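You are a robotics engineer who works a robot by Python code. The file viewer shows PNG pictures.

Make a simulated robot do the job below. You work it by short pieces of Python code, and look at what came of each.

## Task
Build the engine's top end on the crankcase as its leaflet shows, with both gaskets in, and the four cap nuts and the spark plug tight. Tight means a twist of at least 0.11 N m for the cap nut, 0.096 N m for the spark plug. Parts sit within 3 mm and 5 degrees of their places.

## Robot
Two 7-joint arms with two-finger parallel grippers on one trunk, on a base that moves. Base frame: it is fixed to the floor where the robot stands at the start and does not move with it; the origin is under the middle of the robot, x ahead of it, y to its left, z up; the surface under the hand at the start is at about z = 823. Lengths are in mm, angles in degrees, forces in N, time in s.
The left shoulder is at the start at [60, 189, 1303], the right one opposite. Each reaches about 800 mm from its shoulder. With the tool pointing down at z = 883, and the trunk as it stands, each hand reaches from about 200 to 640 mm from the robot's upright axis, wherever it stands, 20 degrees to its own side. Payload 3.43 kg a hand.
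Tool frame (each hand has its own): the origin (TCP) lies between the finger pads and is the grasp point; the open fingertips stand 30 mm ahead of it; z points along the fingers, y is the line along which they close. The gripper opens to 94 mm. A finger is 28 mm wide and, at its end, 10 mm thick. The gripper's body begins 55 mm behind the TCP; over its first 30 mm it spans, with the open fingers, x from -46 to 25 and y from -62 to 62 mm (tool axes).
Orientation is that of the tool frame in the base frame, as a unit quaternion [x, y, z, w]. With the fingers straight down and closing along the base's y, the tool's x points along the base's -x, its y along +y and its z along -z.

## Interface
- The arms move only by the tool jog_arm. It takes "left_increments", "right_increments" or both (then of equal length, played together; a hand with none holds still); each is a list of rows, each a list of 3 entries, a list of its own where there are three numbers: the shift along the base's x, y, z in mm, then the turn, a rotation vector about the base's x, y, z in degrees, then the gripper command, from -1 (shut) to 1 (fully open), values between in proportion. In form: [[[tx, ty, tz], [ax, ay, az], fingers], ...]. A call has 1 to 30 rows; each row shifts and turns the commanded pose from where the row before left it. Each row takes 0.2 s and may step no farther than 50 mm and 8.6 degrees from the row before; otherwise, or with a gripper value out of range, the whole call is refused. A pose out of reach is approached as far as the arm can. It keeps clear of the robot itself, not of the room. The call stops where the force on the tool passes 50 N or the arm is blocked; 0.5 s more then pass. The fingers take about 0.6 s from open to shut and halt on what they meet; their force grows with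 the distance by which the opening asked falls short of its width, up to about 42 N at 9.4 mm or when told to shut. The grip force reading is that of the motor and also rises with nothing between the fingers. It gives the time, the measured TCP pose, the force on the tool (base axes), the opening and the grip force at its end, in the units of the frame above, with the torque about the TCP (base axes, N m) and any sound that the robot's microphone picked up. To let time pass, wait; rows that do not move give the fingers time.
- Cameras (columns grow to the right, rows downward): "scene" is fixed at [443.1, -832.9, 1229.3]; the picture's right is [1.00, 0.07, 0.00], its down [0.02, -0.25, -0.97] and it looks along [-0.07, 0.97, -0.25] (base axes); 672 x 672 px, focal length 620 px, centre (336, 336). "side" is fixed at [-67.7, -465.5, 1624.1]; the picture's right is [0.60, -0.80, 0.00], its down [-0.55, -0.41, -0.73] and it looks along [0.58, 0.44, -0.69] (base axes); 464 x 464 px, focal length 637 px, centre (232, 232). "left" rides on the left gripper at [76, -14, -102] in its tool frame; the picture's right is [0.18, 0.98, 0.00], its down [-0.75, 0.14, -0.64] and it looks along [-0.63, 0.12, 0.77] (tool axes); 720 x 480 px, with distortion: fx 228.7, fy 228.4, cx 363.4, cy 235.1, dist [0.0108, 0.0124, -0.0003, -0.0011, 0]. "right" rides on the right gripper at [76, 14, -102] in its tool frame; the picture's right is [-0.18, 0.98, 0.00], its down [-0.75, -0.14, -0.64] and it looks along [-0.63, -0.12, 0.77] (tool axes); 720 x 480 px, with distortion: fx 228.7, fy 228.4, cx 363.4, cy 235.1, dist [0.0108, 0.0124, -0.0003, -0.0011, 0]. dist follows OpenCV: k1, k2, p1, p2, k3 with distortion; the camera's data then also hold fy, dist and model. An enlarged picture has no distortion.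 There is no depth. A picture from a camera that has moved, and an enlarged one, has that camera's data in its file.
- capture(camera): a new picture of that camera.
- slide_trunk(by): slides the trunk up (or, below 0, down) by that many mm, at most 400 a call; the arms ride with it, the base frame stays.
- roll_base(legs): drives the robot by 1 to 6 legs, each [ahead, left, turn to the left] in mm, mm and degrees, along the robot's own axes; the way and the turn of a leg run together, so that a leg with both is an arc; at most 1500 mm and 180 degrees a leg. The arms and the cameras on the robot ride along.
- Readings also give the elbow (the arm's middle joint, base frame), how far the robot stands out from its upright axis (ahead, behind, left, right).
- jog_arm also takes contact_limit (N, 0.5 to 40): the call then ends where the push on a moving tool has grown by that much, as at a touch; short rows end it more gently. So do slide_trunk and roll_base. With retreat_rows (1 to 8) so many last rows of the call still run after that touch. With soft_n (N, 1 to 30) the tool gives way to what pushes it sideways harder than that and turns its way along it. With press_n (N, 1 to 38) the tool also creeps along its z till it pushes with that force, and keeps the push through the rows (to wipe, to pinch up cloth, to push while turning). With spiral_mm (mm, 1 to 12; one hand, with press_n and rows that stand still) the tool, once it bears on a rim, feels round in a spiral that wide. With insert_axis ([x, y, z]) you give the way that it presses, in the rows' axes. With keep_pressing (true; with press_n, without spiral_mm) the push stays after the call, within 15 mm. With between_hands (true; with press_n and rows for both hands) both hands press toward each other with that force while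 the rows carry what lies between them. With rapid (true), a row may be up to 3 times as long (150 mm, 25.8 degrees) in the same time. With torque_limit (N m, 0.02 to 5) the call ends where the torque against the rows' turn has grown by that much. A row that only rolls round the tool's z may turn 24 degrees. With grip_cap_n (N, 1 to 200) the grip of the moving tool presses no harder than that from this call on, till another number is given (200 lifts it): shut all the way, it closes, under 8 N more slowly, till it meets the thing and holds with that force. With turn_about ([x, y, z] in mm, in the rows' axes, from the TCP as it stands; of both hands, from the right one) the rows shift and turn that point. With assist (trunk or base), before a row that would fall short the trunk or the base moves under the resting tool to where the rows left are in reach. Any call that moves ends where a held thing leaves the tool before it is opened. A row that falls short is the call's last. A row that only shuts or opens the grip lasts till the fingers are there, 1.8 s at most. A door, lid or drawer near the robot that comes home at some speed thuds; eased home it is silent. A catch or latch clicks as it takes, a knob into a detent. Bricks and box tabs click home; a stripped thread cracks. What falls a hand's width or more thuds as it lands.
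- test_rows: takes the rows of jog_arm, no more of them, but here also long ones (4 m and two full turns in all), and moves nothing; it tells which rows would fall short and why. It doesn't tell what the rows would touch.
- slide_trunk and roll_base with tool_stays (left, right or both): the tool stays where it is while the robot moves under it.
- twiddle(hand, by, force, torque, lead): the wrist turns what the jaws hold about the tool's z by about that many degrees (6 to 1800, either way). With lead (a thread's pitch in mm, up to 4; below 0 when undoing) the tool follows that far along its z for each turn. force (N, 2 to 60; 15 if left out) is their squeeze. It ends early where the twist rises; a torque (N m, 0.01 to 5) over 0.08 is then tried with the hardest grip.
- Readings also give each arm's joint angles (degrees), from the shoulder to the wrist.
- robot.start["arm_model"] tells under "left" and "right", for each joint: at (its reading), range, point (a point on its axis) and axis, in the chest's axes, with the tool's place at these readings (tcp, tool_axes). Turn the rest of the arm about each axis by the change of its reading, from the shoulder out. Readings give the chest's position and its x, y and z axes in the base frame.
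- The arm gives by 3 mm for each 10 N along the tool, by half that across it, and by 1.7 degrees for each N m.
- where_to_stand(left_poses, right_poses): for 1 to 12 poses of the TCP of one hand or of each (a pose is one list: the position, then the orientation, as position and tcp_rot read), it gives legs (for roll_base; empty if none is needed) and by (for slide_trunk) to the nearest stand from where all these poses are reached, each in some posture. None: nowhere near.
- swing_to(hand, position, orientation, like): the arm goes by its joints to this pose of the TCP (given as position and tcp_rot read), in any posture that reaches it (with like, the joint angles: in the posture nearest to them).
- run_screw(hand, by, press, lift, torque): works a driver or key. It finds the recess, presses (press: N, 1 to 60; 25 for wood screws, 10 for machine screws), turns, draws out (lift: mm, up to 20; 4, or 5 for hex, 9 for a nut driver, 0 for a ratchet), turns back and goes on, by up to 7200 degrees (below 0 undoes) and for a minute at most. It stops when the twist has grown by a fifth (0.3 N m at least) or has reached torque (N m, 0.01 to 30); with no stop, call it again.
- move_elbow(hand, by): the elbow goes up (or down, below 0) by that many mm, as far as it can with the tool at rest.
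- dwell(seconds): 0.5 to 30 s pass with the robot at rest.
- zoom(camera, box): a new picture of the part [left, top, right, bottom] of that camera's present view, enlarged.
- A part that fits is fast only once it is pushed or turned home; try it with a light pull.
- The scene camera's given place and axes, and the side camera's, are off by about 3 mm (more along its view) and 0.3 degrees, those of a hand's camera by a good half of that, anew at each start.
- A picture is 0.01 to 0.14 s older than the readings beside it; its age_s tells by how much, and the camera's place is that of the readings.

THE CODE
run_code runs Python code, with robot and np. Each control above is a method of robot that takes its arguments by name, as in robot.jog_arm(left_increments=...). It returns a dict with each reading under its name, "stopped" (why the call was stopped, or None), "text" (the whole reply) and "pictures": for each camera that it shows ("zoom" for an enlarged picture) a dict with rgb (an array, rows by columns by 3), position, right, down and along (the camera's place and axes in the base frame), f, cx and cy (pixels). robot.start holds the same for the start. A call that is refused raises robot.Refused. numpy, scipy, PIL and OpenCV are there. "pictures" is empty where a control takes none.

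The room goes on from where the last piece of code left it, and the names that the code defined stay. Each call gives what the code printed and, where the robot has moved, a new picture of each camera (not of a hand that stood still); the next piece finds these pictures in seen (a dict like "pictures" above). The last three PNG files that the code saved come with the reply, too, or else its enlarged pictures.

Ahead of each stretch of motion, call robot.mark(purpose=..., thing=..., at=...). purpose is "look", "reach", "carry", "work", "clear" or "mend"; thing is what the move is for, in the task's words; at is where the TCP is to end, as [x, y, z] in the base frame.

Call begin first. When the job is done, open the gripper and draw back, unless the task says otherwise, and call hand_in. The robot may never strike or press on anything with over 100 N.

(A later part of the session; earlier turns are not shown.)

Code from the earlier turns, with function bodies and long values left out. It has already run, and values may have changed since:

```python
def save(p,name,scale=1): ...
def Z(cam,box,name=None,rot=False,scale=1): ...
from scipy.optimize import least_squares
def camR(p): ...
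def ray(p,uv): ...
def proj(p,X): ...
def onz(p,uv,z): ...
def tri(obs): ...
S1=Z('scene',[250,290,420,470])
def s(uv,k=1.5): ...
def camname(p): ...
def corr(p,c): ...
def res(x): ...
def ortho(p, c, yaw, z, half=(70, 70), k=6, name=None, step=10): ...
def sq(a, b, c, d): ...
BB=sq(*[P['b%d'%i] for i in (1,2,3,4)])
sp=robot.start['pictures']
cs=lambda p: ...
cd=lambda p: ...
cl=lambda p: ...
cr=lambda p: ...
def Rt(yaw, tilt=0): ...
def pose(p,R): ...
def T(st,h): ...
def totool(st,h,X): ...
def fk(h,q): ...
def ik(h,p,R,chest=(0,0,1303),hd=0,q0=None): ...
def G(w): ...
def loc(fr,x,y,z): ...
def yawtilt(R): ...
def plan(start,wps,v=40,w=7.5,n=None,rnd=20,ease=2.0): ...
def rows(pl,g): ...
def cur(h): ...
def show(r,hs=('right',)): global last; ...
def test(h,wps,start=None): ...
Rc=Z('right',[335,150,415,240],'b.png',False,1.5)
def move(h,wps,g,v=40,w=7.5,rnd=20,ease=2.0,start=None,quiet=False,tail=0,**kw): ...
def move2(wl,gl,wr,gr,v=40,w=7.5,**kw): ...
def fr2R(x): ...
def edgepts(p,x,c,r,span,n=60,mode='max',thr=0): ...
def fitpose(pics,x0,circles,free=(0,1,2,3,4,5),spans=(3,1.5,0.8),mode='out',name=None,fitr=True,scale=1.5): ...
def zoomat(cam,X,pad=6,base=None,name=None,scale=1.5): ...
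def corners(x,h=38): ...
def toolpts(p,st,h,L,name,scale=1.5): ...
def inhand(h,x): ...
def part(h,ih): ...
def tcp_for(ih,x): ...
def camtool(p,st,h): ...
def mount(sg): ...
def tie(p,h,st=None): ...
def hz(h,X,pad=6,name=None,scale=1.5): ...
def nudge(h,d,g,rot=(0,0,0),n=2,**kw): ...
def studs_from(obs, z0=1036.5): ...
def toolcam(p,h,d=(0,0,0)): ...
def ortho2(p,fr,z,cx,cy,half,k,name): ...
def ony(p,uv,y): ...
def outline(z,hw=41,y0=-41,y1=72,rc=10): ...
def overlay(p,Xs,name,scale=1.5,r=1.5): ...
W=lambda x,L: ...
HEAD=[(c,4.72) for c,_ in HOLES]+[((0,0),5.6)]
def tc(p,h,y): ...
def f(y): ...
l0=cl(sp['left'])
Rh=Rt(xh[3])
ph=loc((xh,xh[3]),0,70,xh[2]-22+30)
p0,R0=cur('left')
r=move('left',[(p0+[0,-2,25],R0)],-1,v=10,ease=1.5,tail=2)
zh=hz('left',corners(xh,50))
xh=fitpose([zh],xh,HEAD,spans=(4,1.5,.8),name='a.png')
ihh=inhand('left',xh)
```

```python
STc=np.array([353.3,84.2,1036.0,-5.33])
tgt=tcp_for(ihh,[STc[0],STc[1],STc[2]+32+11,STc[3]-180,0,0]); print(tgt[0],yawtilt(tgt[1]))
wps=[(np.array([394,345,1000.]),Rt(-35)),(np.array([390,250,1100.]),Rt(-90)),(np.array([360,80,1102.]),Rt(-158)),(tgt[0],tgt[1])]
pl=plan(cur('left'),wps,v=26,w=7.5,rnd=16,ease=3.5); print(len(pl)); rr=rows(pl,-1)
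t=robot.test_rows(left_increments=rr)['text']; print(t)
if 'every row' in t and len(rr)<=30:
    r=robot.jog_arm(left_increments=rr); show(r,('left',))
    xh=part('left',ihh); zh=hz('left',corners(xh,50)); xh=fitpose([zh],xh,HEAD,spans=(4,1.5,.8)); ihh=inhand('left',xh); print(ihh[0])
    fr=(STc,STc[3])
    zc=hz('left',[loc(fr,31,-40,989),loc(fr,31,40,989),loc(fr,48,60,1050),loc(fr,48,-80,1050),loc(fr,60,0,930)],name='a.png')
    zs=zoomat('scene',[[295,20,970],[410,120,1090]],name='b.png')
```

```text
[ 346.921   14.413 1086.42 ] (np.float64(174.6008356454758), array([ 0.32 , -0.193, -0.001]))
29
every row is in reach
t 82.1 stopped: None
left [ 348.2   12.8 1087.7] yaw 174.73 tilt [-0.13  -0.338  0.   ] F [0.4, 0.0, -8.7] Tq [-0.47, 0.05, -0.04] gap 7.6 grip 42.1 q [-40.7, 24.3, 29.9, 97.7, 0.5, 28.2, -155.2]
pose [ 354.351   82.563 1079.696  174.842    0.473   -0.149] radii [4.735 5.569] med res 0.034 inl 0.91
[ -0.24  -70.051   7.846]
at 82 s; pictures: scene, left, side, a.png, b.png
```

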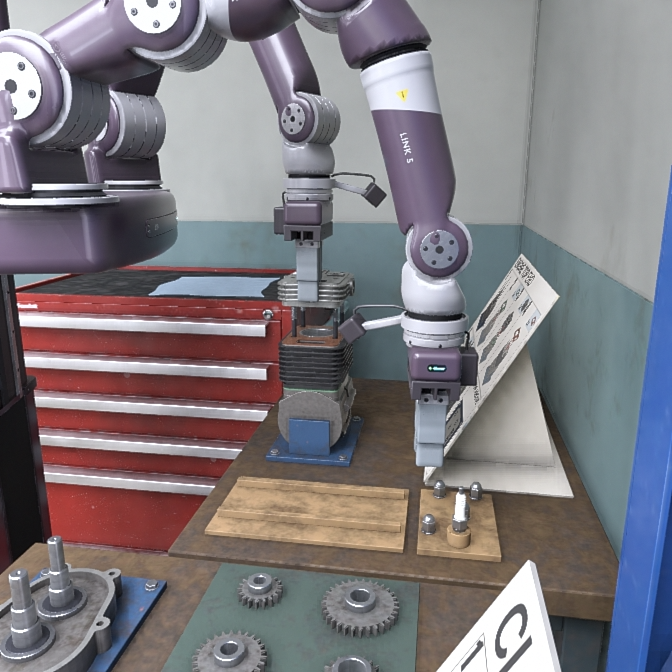

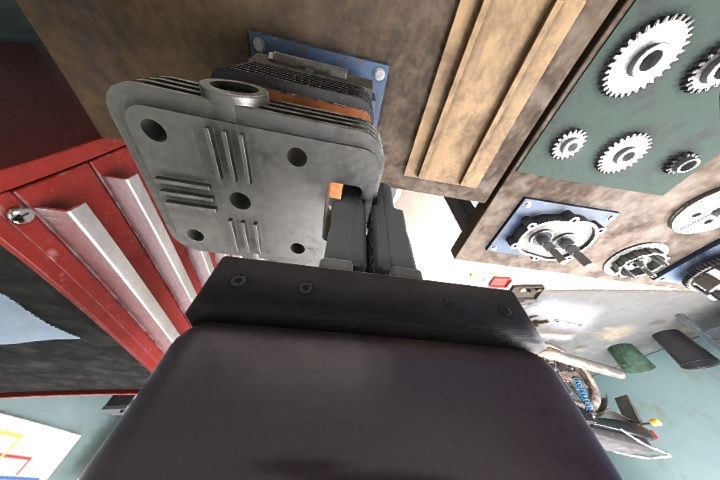

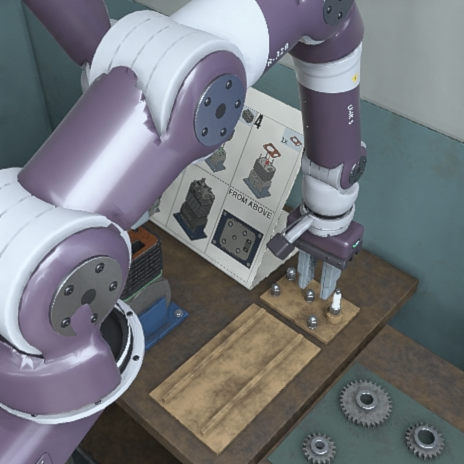

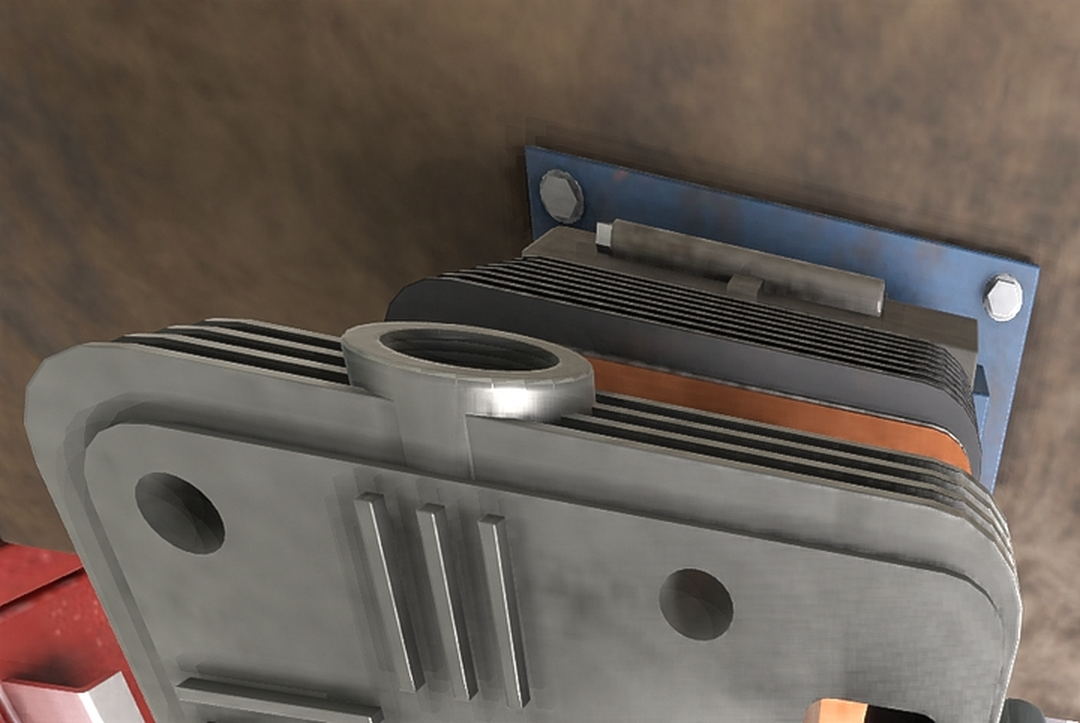

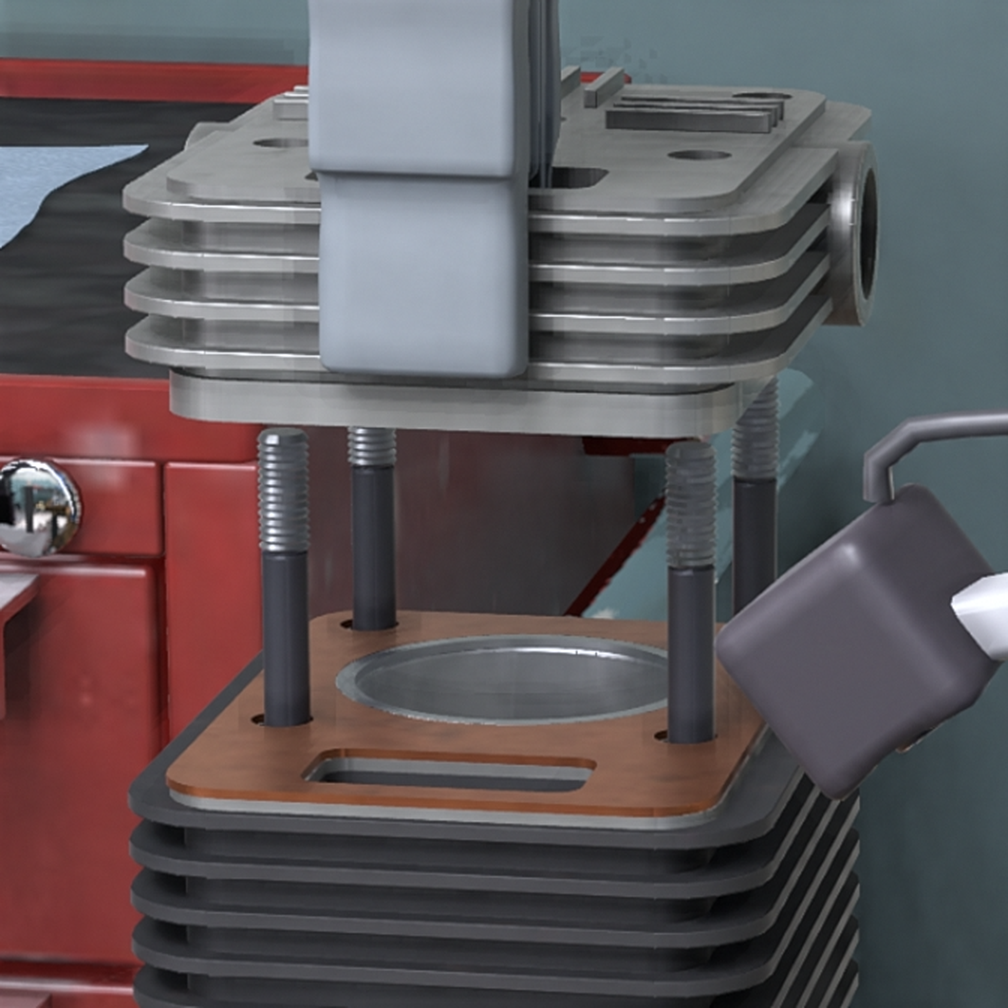

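```python
zs_h=zs; q=cs(zs_h)
for nm,uv,l in [('holeA',(282,143),(-31,-31)),('holeC',(700,155),(31,-31)),('holeD',(762,96),(31,31)),('studA',(283,470),(-31,-31)),('studC',(691,490),(31,-31)),('studB',(372,450),(-31,31)),('studD',(756,460),(31,31))]:
    X=ony(q,s(uv),loc(fr,*l,0)[1]); print(nm,X,X[0]-loc(fr,*l,0)[0])
z1=hz('left',[loc(fr,41,-72,989)],pad=25); z2=hz('left',[loc(fr,46,42,986)],pad=25)
_=ortho(z1,loc(fr,42,-68,0),fr[1],989.2,(10,12),36,'a.png',step=2)
_=ortho(z2,loc(fr,46,42,0),fr[1],985.5,(10,12),36,'b.png',step=2)
# the same fin corners of the barrel from the right hand, taken when it lay on the bench
_=ortho(cr(Rc),BB[0],BB[1],BB[0][2]-2.0,(60,80),name='c.png')
```

```text
holeA [ 320.75    56.214 1080.571] 1.1954704456462082
holeC [ 383.095   50.454 1080.43 ] 1.8082270784685193
holeD [ 388.599  112.186 1079.759] 1.5533575232017824
studA [ 320.066   56.214 1031.126] 0.5111716698767168
studC [ 381.78    50.454 1030.269] 0.4939167470681127
studB [ 325.906  117.946 1021.166] 0.5921617484589206
studD [ 387.823  112.186 1021.692] 0.7776422211208569
at 82 s; pictures: a.png, b.png, c.png
```

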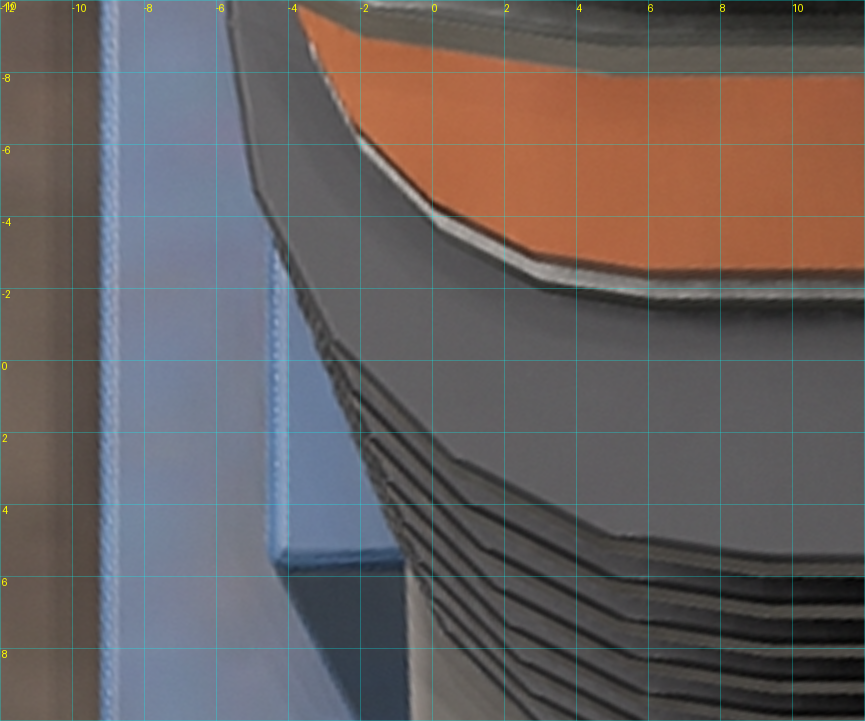

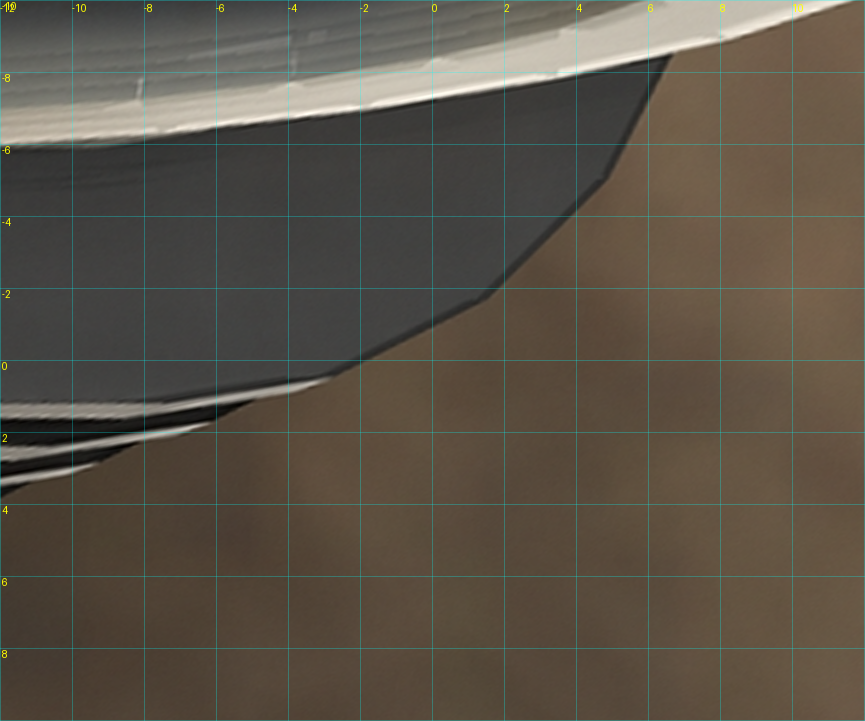

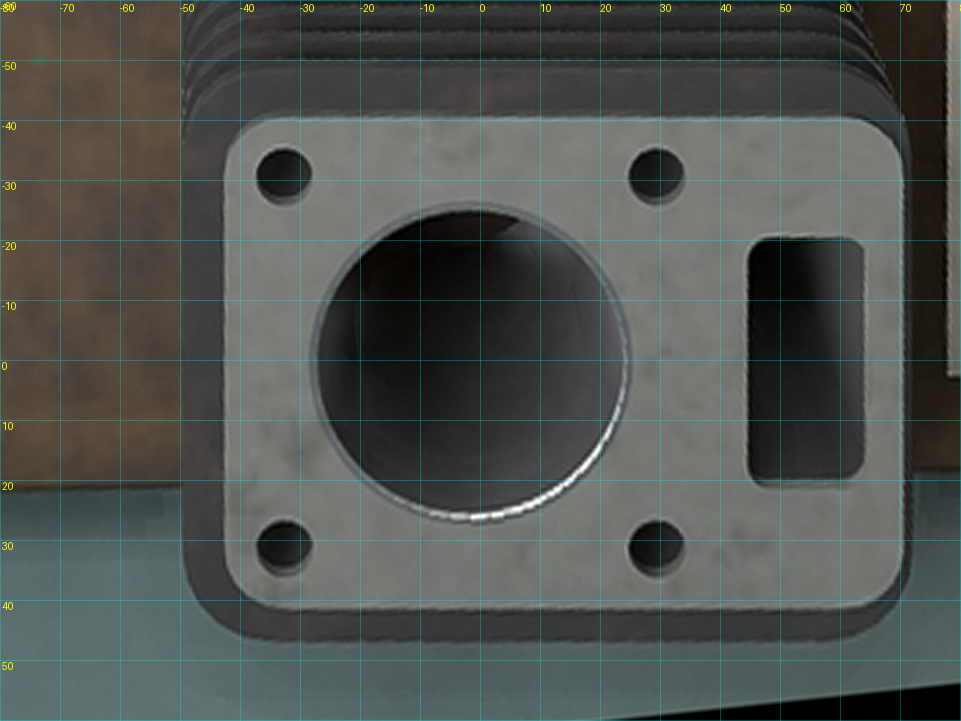

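```python
t1=tcp_for(ihh,[xh[0]-1.15,xh[1]+1.6,xh[2]-4.5,174.67,0.03,-0.03]); p0,R0=cur('left')
d=t1[0]-p0; rv=np.degrees((t1[1]*R0.inv()).as_rotvec()); print(d,rv)
rr=[[list(map(float,d)),list(map(float,rv)),-1]]+[[[0,0,-2.0],[0,0,0],-1]]*5+[[[0,0,-4],[0,0,0],-1]]*3
r=robot.jog_arm(left_increments=rr,contact_limit=3.5); show(r,('left',))
xh=part('left',ihh); zh=hz('left',corners(xh,50)); xh=fitpose([zh],xh,HEAD,spans=(4,1.5,.8),name='a.png'); ihh=inhand('left',xh); print(ihh[0])
zs=zoomat('scene',[[295,20,970],[410,120,1090]],name='b.png')
```

```text
[-1.381  1.561 -5.041] [ 0.43  -0.159 -0.172]
t 84.8 stopped: None
left [ 346.2   14.9 1059.1] yaw 174.38 tilt [ 0.675 -0.263 -0.002] F [-0.2, -1.8, -7.8] Tq [-0.62, 0.02, 0.0] gap 7.6 grip 41.9 q [-40.9, 27.5, 31.7, 96.7, -1.1, 24.4, -153.9]
pose [ 352.814   84.736 1052.062  174.483   -0.325   -0.061] radii [4.748 5.57 ] med res 0.034 inl 0.95
[ -0.218 -70.06    7.866]
at 85 s; pictures: scene, left, side, a.png, b.png
```

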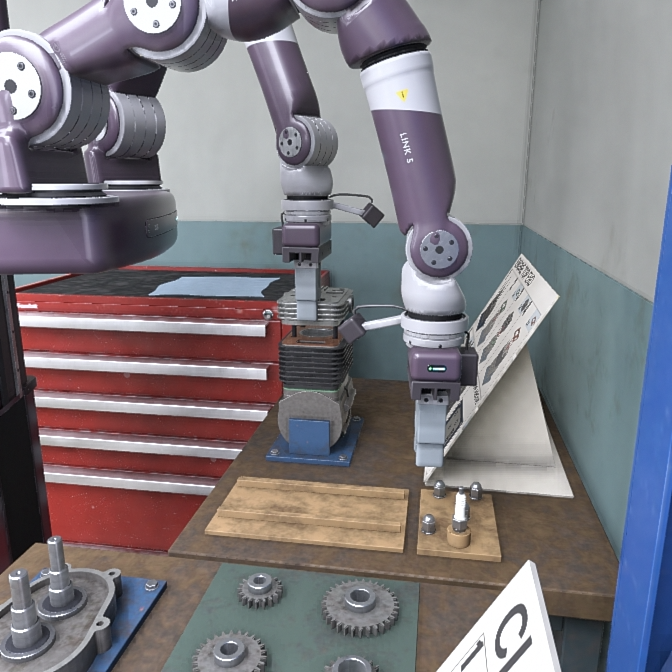

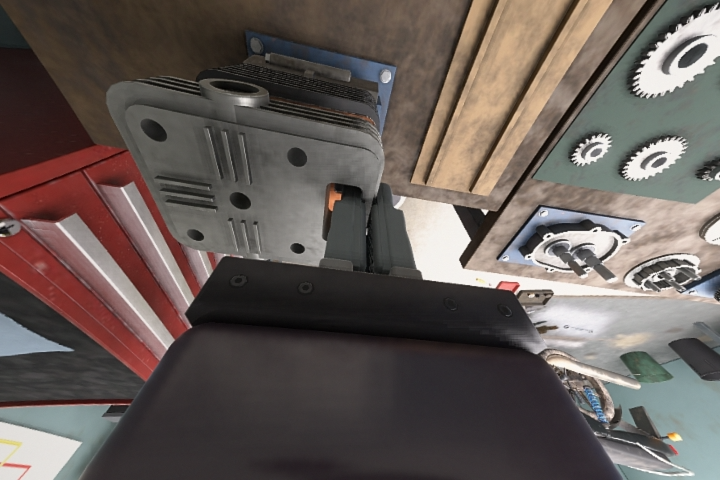

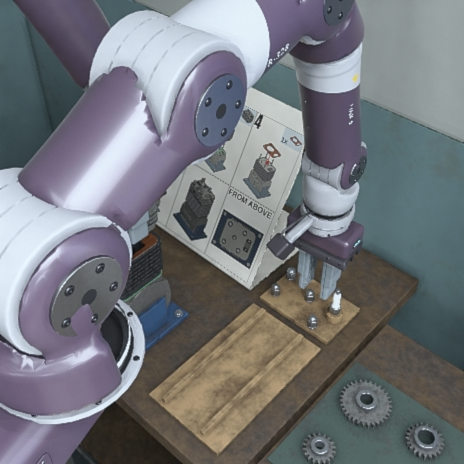

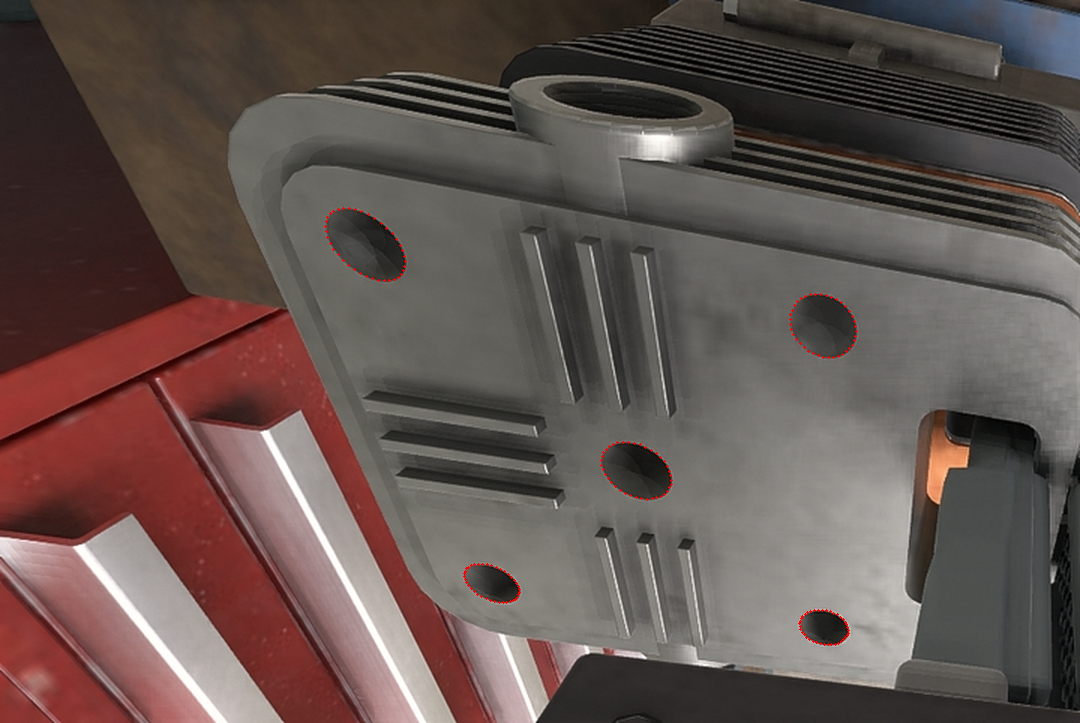

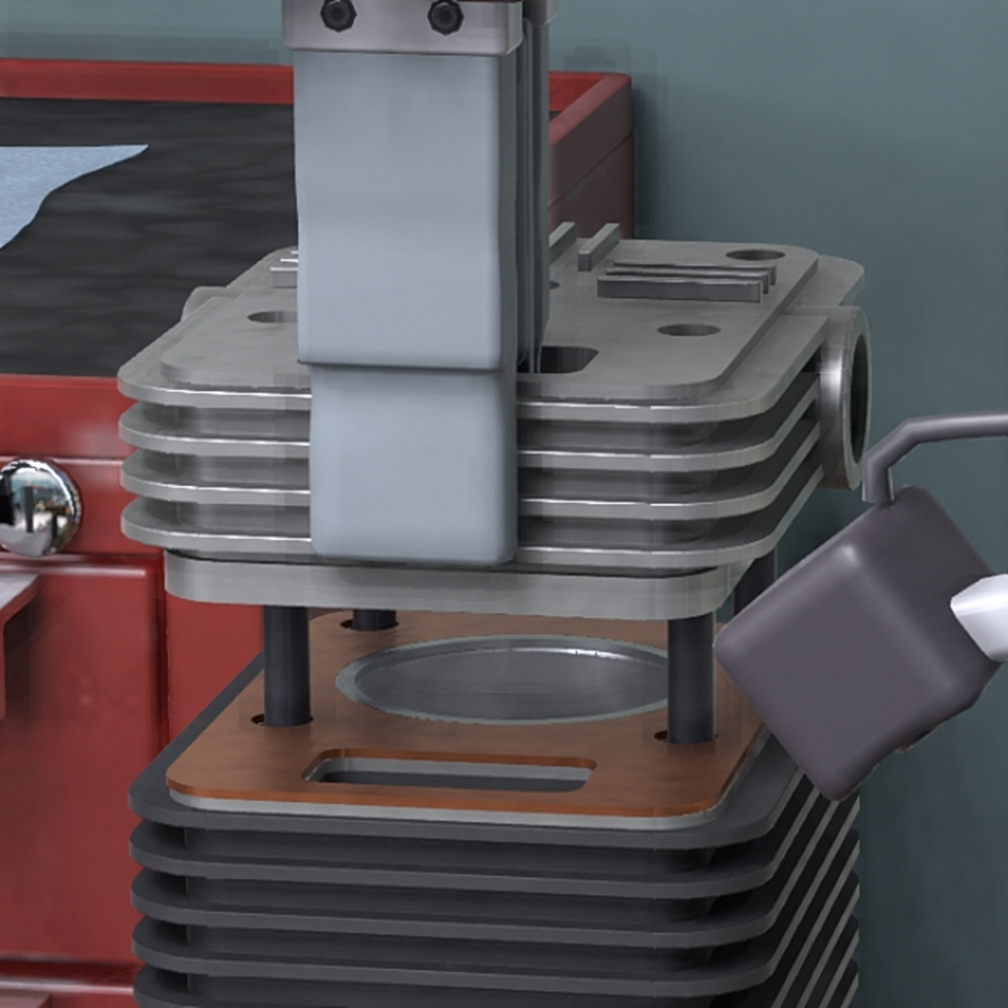

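```python
rr=[[[0.3,-0.3,-6],[0,0,0],-1]]+[[[0,0,-7],[0,0,0],-1]]*3+[[[0,0,-1.5],[0,0,0],-1]]*6
r=robot.jog_arm(left_increments=rr,contact_limit=6); show(r,('left',))
zs=zoomat('scene',[[295,20,950],[410,120,1060]],name='b.png')
```

```text
t 86.6 stopped: stopped in row 5 (left hand): the force on the tool changed by as much as was asked; the commanded pose now lies on the row's line, as far along as the tool got
left [ 346.5   15.4 1037.4] yaw 174.38 tilt [ 0.567 -0.142 -0.001] F [-0.1, -2.8, -8.1] Tq [-0.62, 0.09, 0.08] gap 7.6 grip 42.6 q [-40.7, 30.7, 32.8, 94.9, -1.1, 21.8, -154.0]
at 87 s; pictures: scene, left, side, b.png
```

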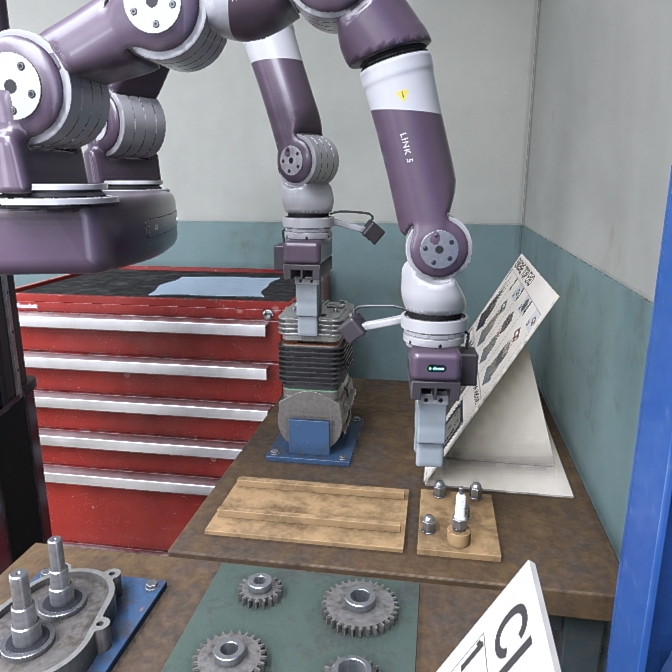

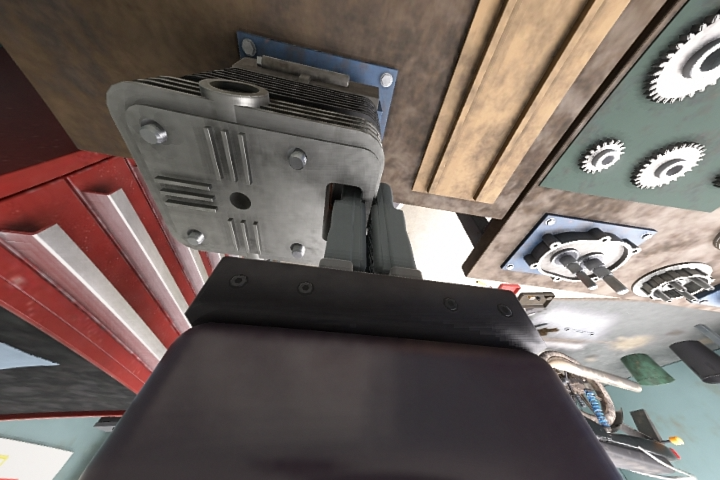

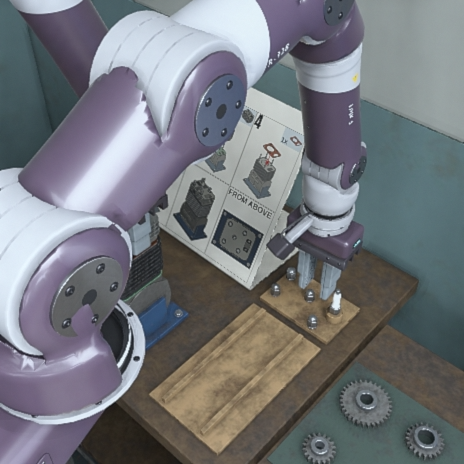

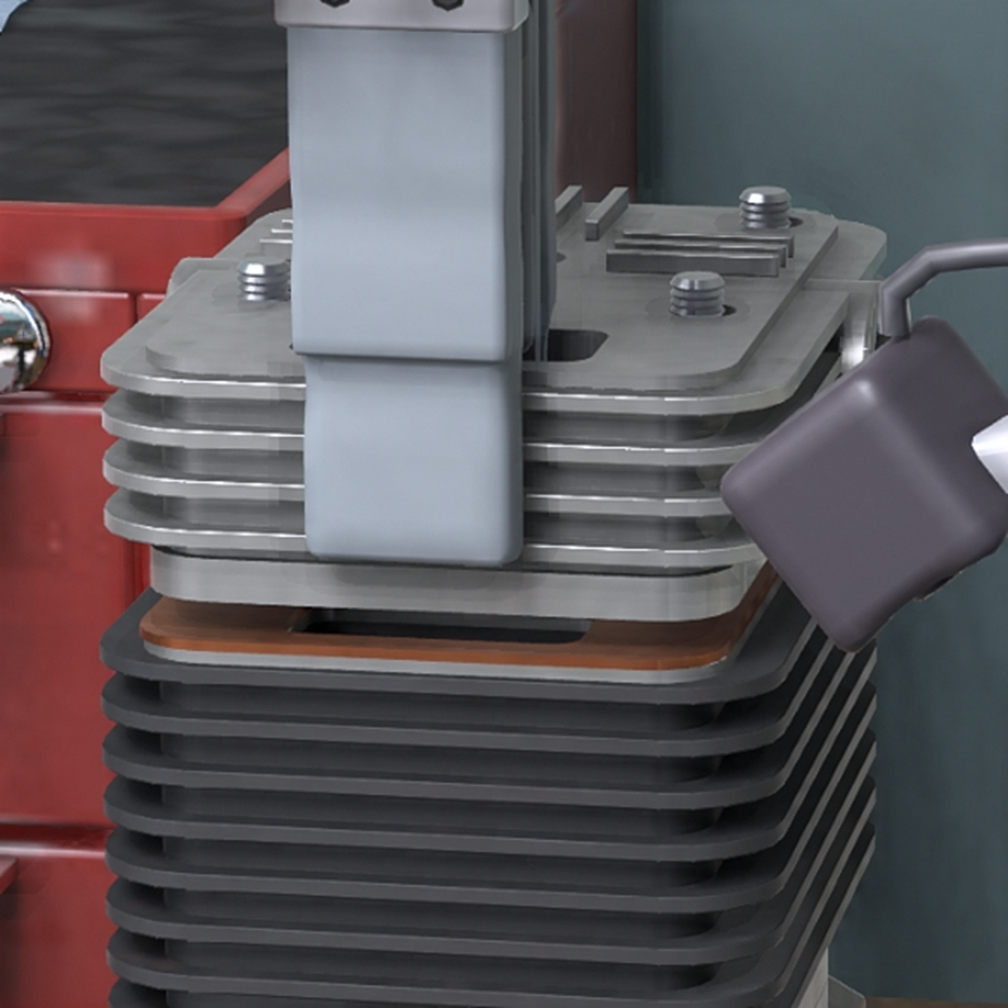

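```python
rr=[[[-0.7,-0.7,-1.0],[0,0,0],-1]]+[[[0,0,-1.5],[0,0,0],-1]]*7
r=robot.jog_arm(left_increments=rr,contact_limit=9); show(r,('left',))
zs=zoomat('scene',[[295,20,950],[410,120,1060]],name='b.png')
```

```text
t 88.7 stopped: stopped in row 8 (left hand): the force on the tool changed by as much as was asked; the commanded pose now lies on the row's line, as far along as the tool got
left [ 345.9   14.2 1032. ] yaw 174.38 tilt [ 1.242 -0.405 -0.004] F [0.3, -0.2, -6.6] Tq [-0.47, -0.01, 0.0] gap 7.6 grip 42.2 q [-41.3, 31.7, 32.9, 94.2, -2.6, 22.0, -152.0]
at 89 s; pictures: scene, left, side, b.png
```

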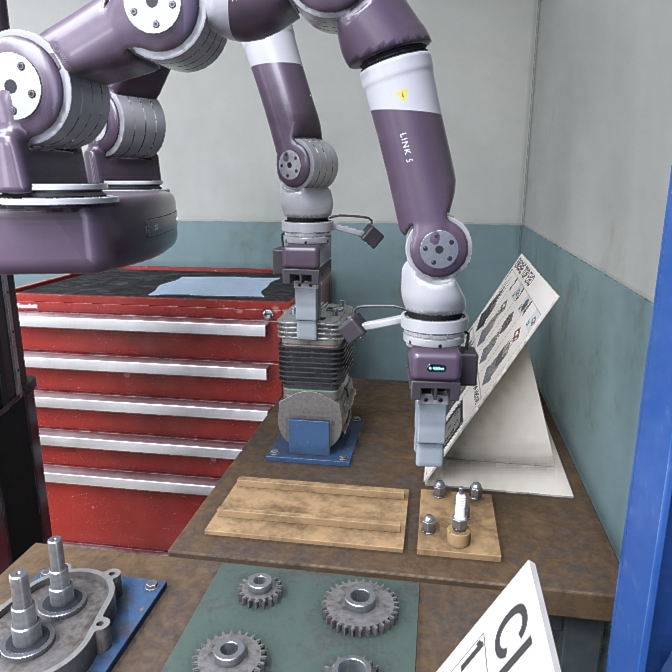

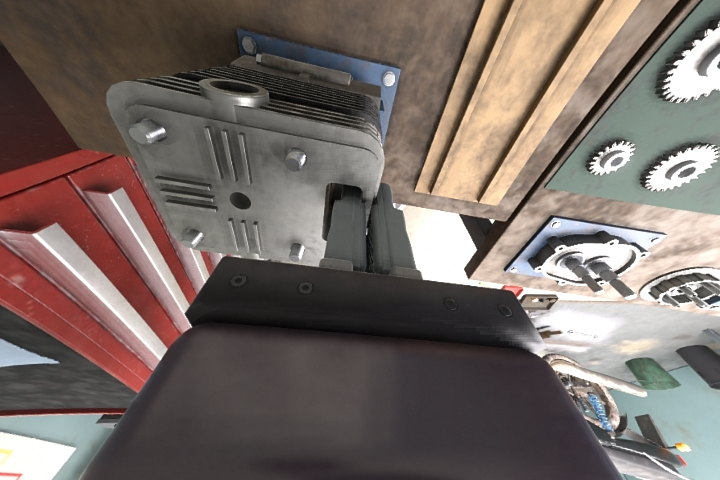

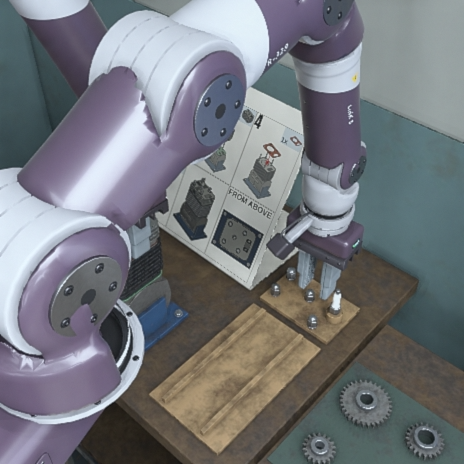

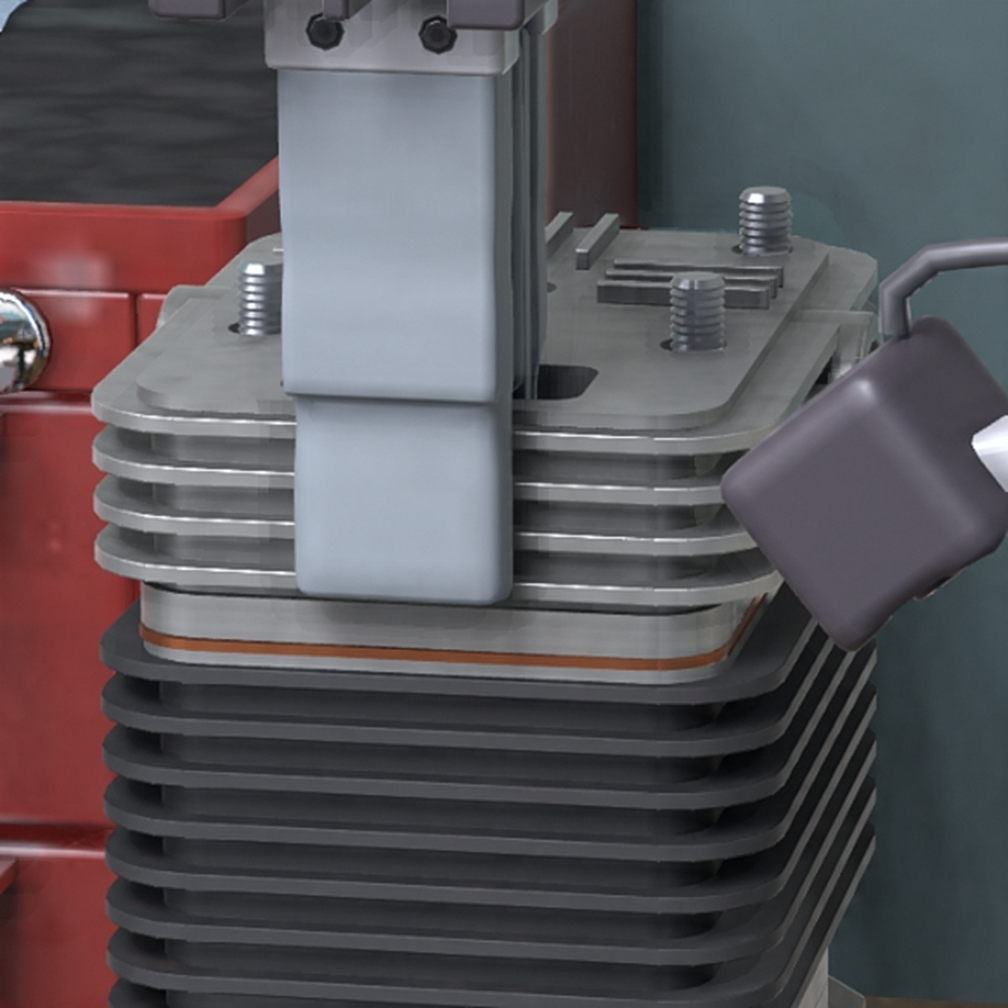

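```python
robot.mark(purpose='clear',thing='cylinder head',at=[400.,300.,1130.])
r=robot.jog_arm(left_increments=[[[0,0,0],[0,0,0],G(15)]]); show(r,('left','right'))
zs=zoomat('scene',[[295,20,950],[410,120,1060]],name='b.png')
zn=hz('right',[[490,-225,825],[585,-90,825],[490,-90,825],[585,-225,900]],name='a.png')
sn=Z('scene',[410,470,500,560],'c.png',False,1.5)
```

```text
t 89.2 stopped: None
left [ 344.9   15.2 1033.7] yaw 174.27 tilt [ 0.789 -0.269 -0.002] F [0.6, 0.3, 0.2] Tq [-0.04, -0.01, 0.02] gap 14.7 grip 0.0 q [-40.9, 31.5, 33.0, 94.5, -1.6, 21.5, -153.4]
right [ 500.3 -189.3  950.2] yaw -0.23 tilt [-0.228  0.344 -0.001] F [0.6, -0.6, 0.5] Tq [0.0, -0.03, -0.03] gap 25.5 grip 0.2 q [12.9, 63.6, 3.2, 97.5, 0.1, 15.8, -2.7]
at 89 s; pictures: scene, left, side, b.png, a.png, c.png
```

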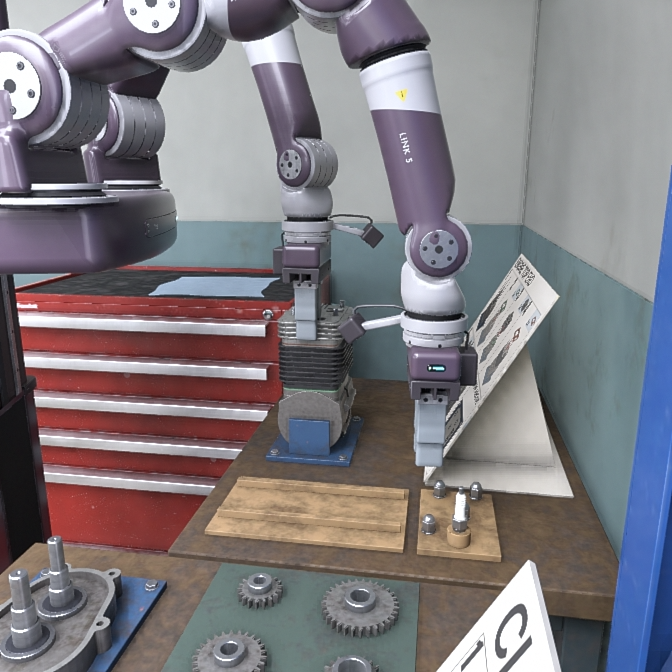

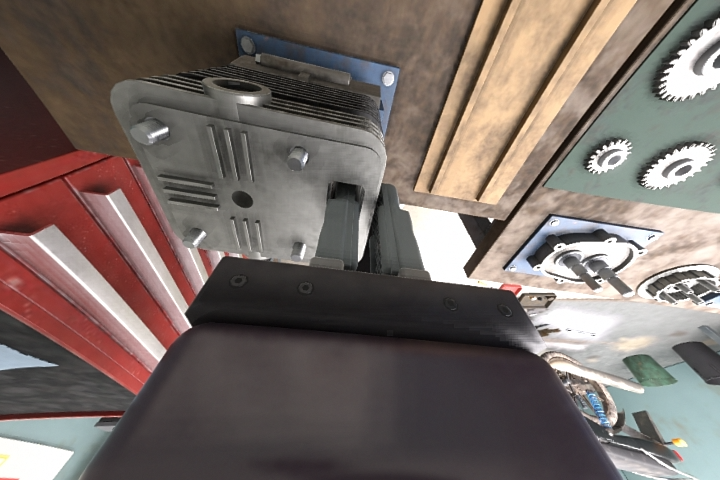

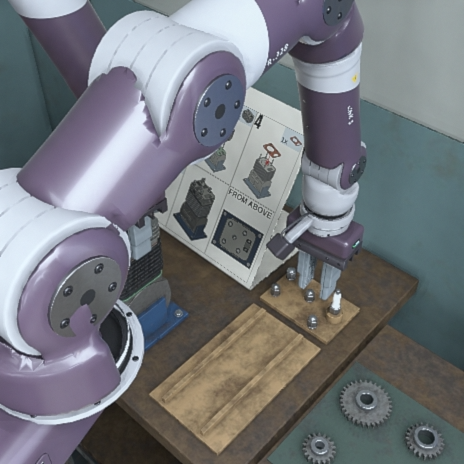

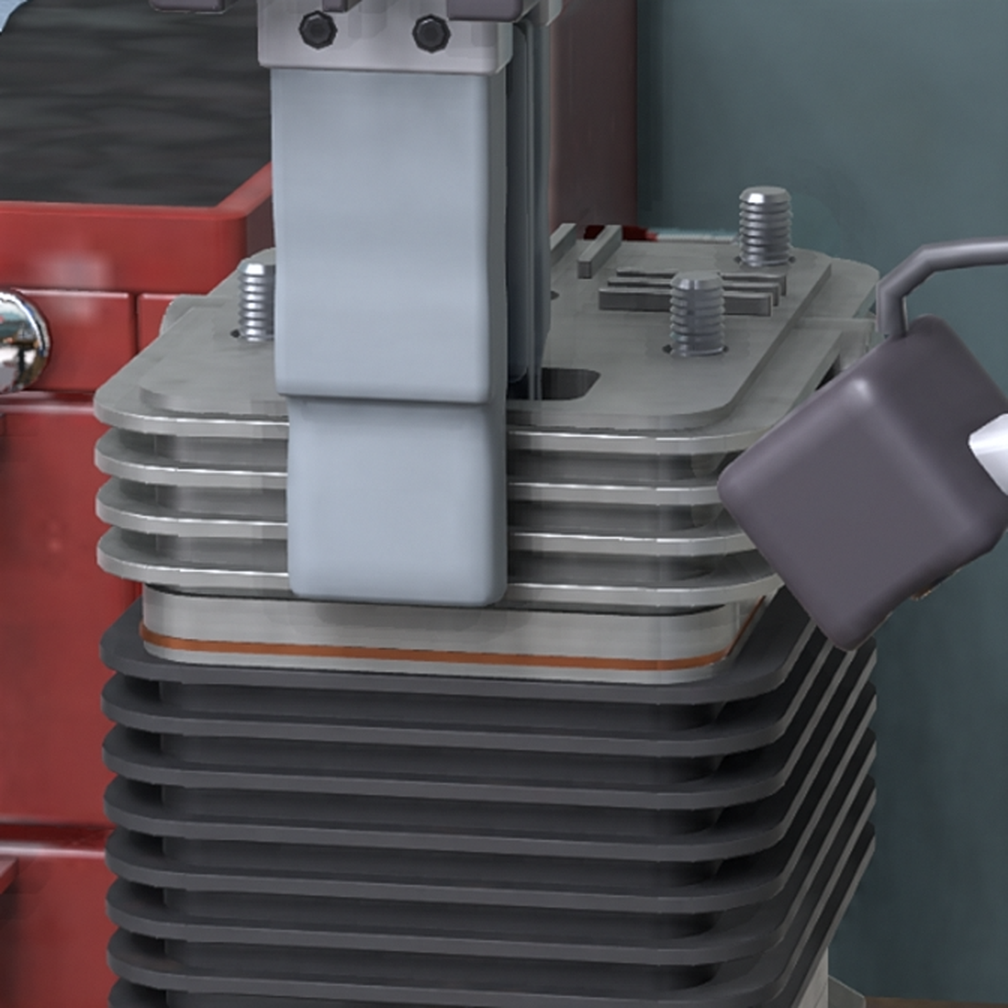

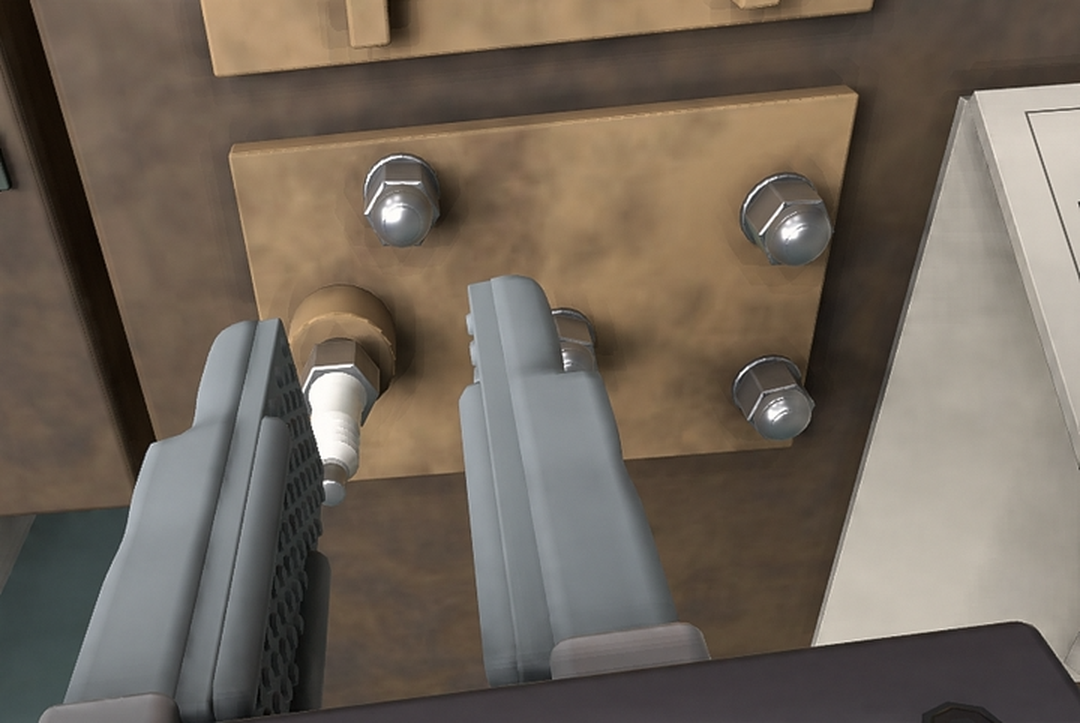

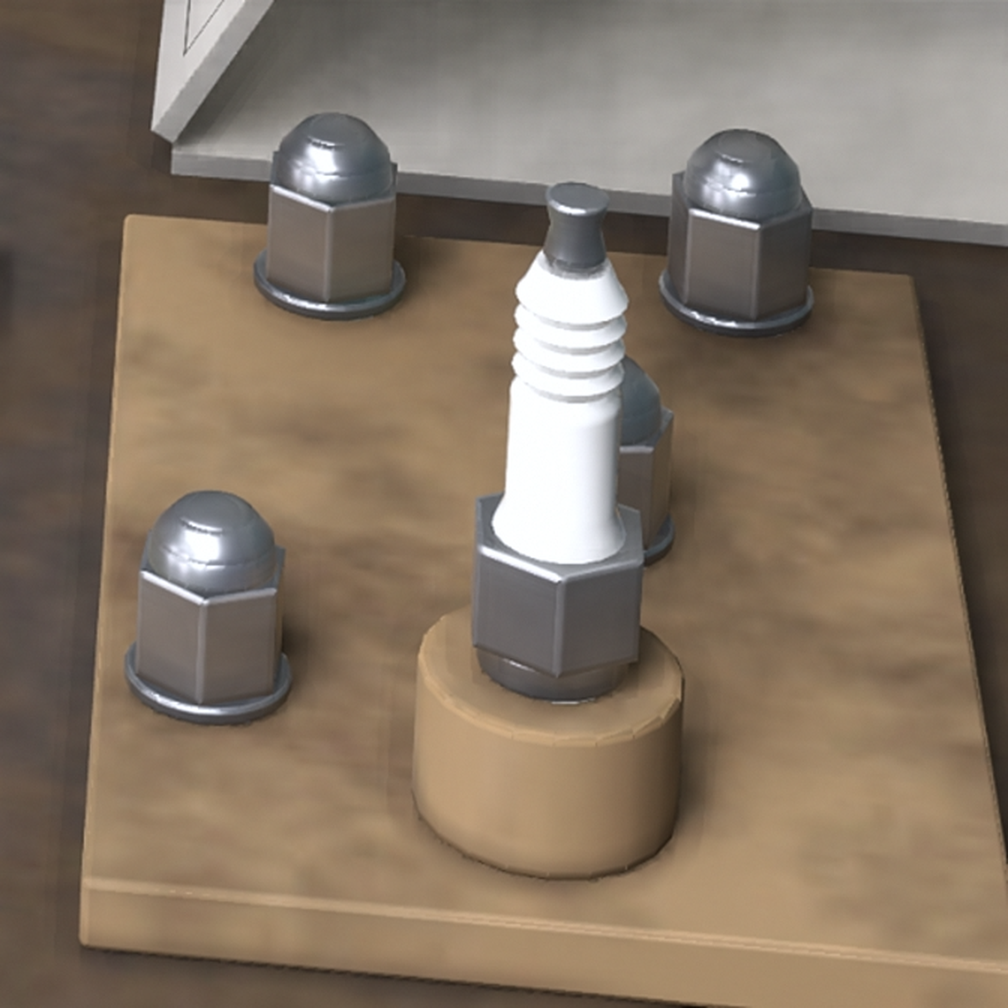

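```python
def hexfit(obs,x0):
    # obs: (pic,uv,k,top) ; vertex k at angle a+60k ; x=(cx,cy,ztop,a,R,h)
    def f(y):
        r=[]
        for p,uv,k,top in obs:
            a=np.radians(y[3]+60*k); X=[y[0]+y[4]*np.cos(a),y[1]+y[4]*np.sin(a),y[2]-(0 if top else y[5])]
            r+=list((proj(p,X)[0]-uv)*np.linalg.norm(np.array(X)-p['position'])/p['f'])
        return np.r_[r,(y[5]-x0[5])*.02,(y[4]-x0[4])*.02]
    sol=least_squares(f,x0); print(sol.x,'max res mm',np.abs(sol.fun).max()); return sol.x
q=cs(sn)
n1=hexfit([(q,s((205,601)),0,1),(q,s((140,571)),-1,1),(q,s((278,587)),1,1),(q,s((285,550)),2,1),(q,s((201,701)),0,0),(zn,s((385,183)),-1,1),(zn,s((421,182)),-2,1),(zn,s((364,211)),0,1),(zn,s((386,163)),-1,0),(zn,s((419,162)),-2,0)],[505,-187,842,270,8.5,13])
n2=hexfit([(q,s((332,207)),0,1),(q,s((270,187)),-1,1),(q,s((394,198)),1,1),(q,s((327,299)),0,0),(zn,s((785,206)),-2,1),(zn,s((759,235)),-1,1),(zn,s((774,186)),-2,0),(zn,s((747,215)),-1,0)],[525,-104,842,270,8.5,13])
n3=hexfit([(q,s((758,226)),0,1),(q,s((690,209)),-1,1),(q,s((812,210)),1,1),(q,s((751,317)),0,0),(zn,s((764,391)),-1,1),(zn,s((796,386)),-2,1),(zn,s((752,418)),0,1),(zn,s((750,367)),-1,0)],[571,-104,842,270,8.5,13])
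plug=hexfit([(q,s((562,581)),0,1),(q,s((479,551)),-1,1),(q,s((643,561)),1,1),(q,s((557,675)),0,0),(q,s((640,511)),2,1),(zn,s((314,365)),-1,1),(zn,s((355,364)),-2,1),(zn,s((377,391)),-3,1),(zn,s((317,343)),-1,0)],[537,-207,860,270,9.2,11])
print('plug top',tri([(q,s((578,197))),(zn,s((333,492)))]))
print('n1 dome top', ony(q,s((213,508)),n1[1]),' flange front bottom',ony(q,s((207,724)),n1[1]-9.3),'flange width',ony(q,s((292,680)),n1[1])-ony(q,s((125,675)),n1[1]))
print('board top corner',tri([(q,s((84,885))),(zn,s((230,155)))]),tri([(q,s((127,215))),(zn,s((857,93)))]))
print('holder top front',ony(q,s((548,742)),plug[1]-14.3),'w',ony(q,s((684,690)),plug[1])-ony(q,s((417,680)),plug[1]))
print('leaflet bottom corner',tri([(q,s((152,128))),(zn,s((975,92)))]))
Rc2=dict(Rc); 
ze=hz('right',[[509,-63,827],[600,-75,980]],pad=15,name='a.png')
Z('side',[255,255,355,345],'b.png',False,2);
```

```text
[ 504.831 -186.887  841.619  261.308    8.26    11.476] max res mm 1.6978491735590142
[ 523.81  -109.833  844.623  281.527    6.649   10.717] max res mm 2.8883894074426775
[ 570.174 -104.666  841.258  278.646    8.033   11.506] max res mm 1.2125304185743884
[ 536.426 -207.153  858.176  268.06     9.429   10.485] max res mm 1.4119928212143613
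plug top (array([ 536.507, -207.199,  894.148]), array([0.867, 0.867]))
n1 dome top [ 505.285 -186.887  847.621]  flange front bottom [ 504.691 -196.187  828.626] flange width [17.025  0.     0.155]
board top corner (array([ 490.27 , -222.731,  826.802]), array([0.564, 0.564])) (array([502.796, -89.397, 827.679]), array([0.735, 0.735]))
holder top front [ 535.092 -221.453  843.9  ] w [26.191  0.     0.014]
leaflet bottom corner (array([507.676, -64.187, 825.855]), array([0.494, 0.494]))
at 89 s; pictures: a.png, b.png
```

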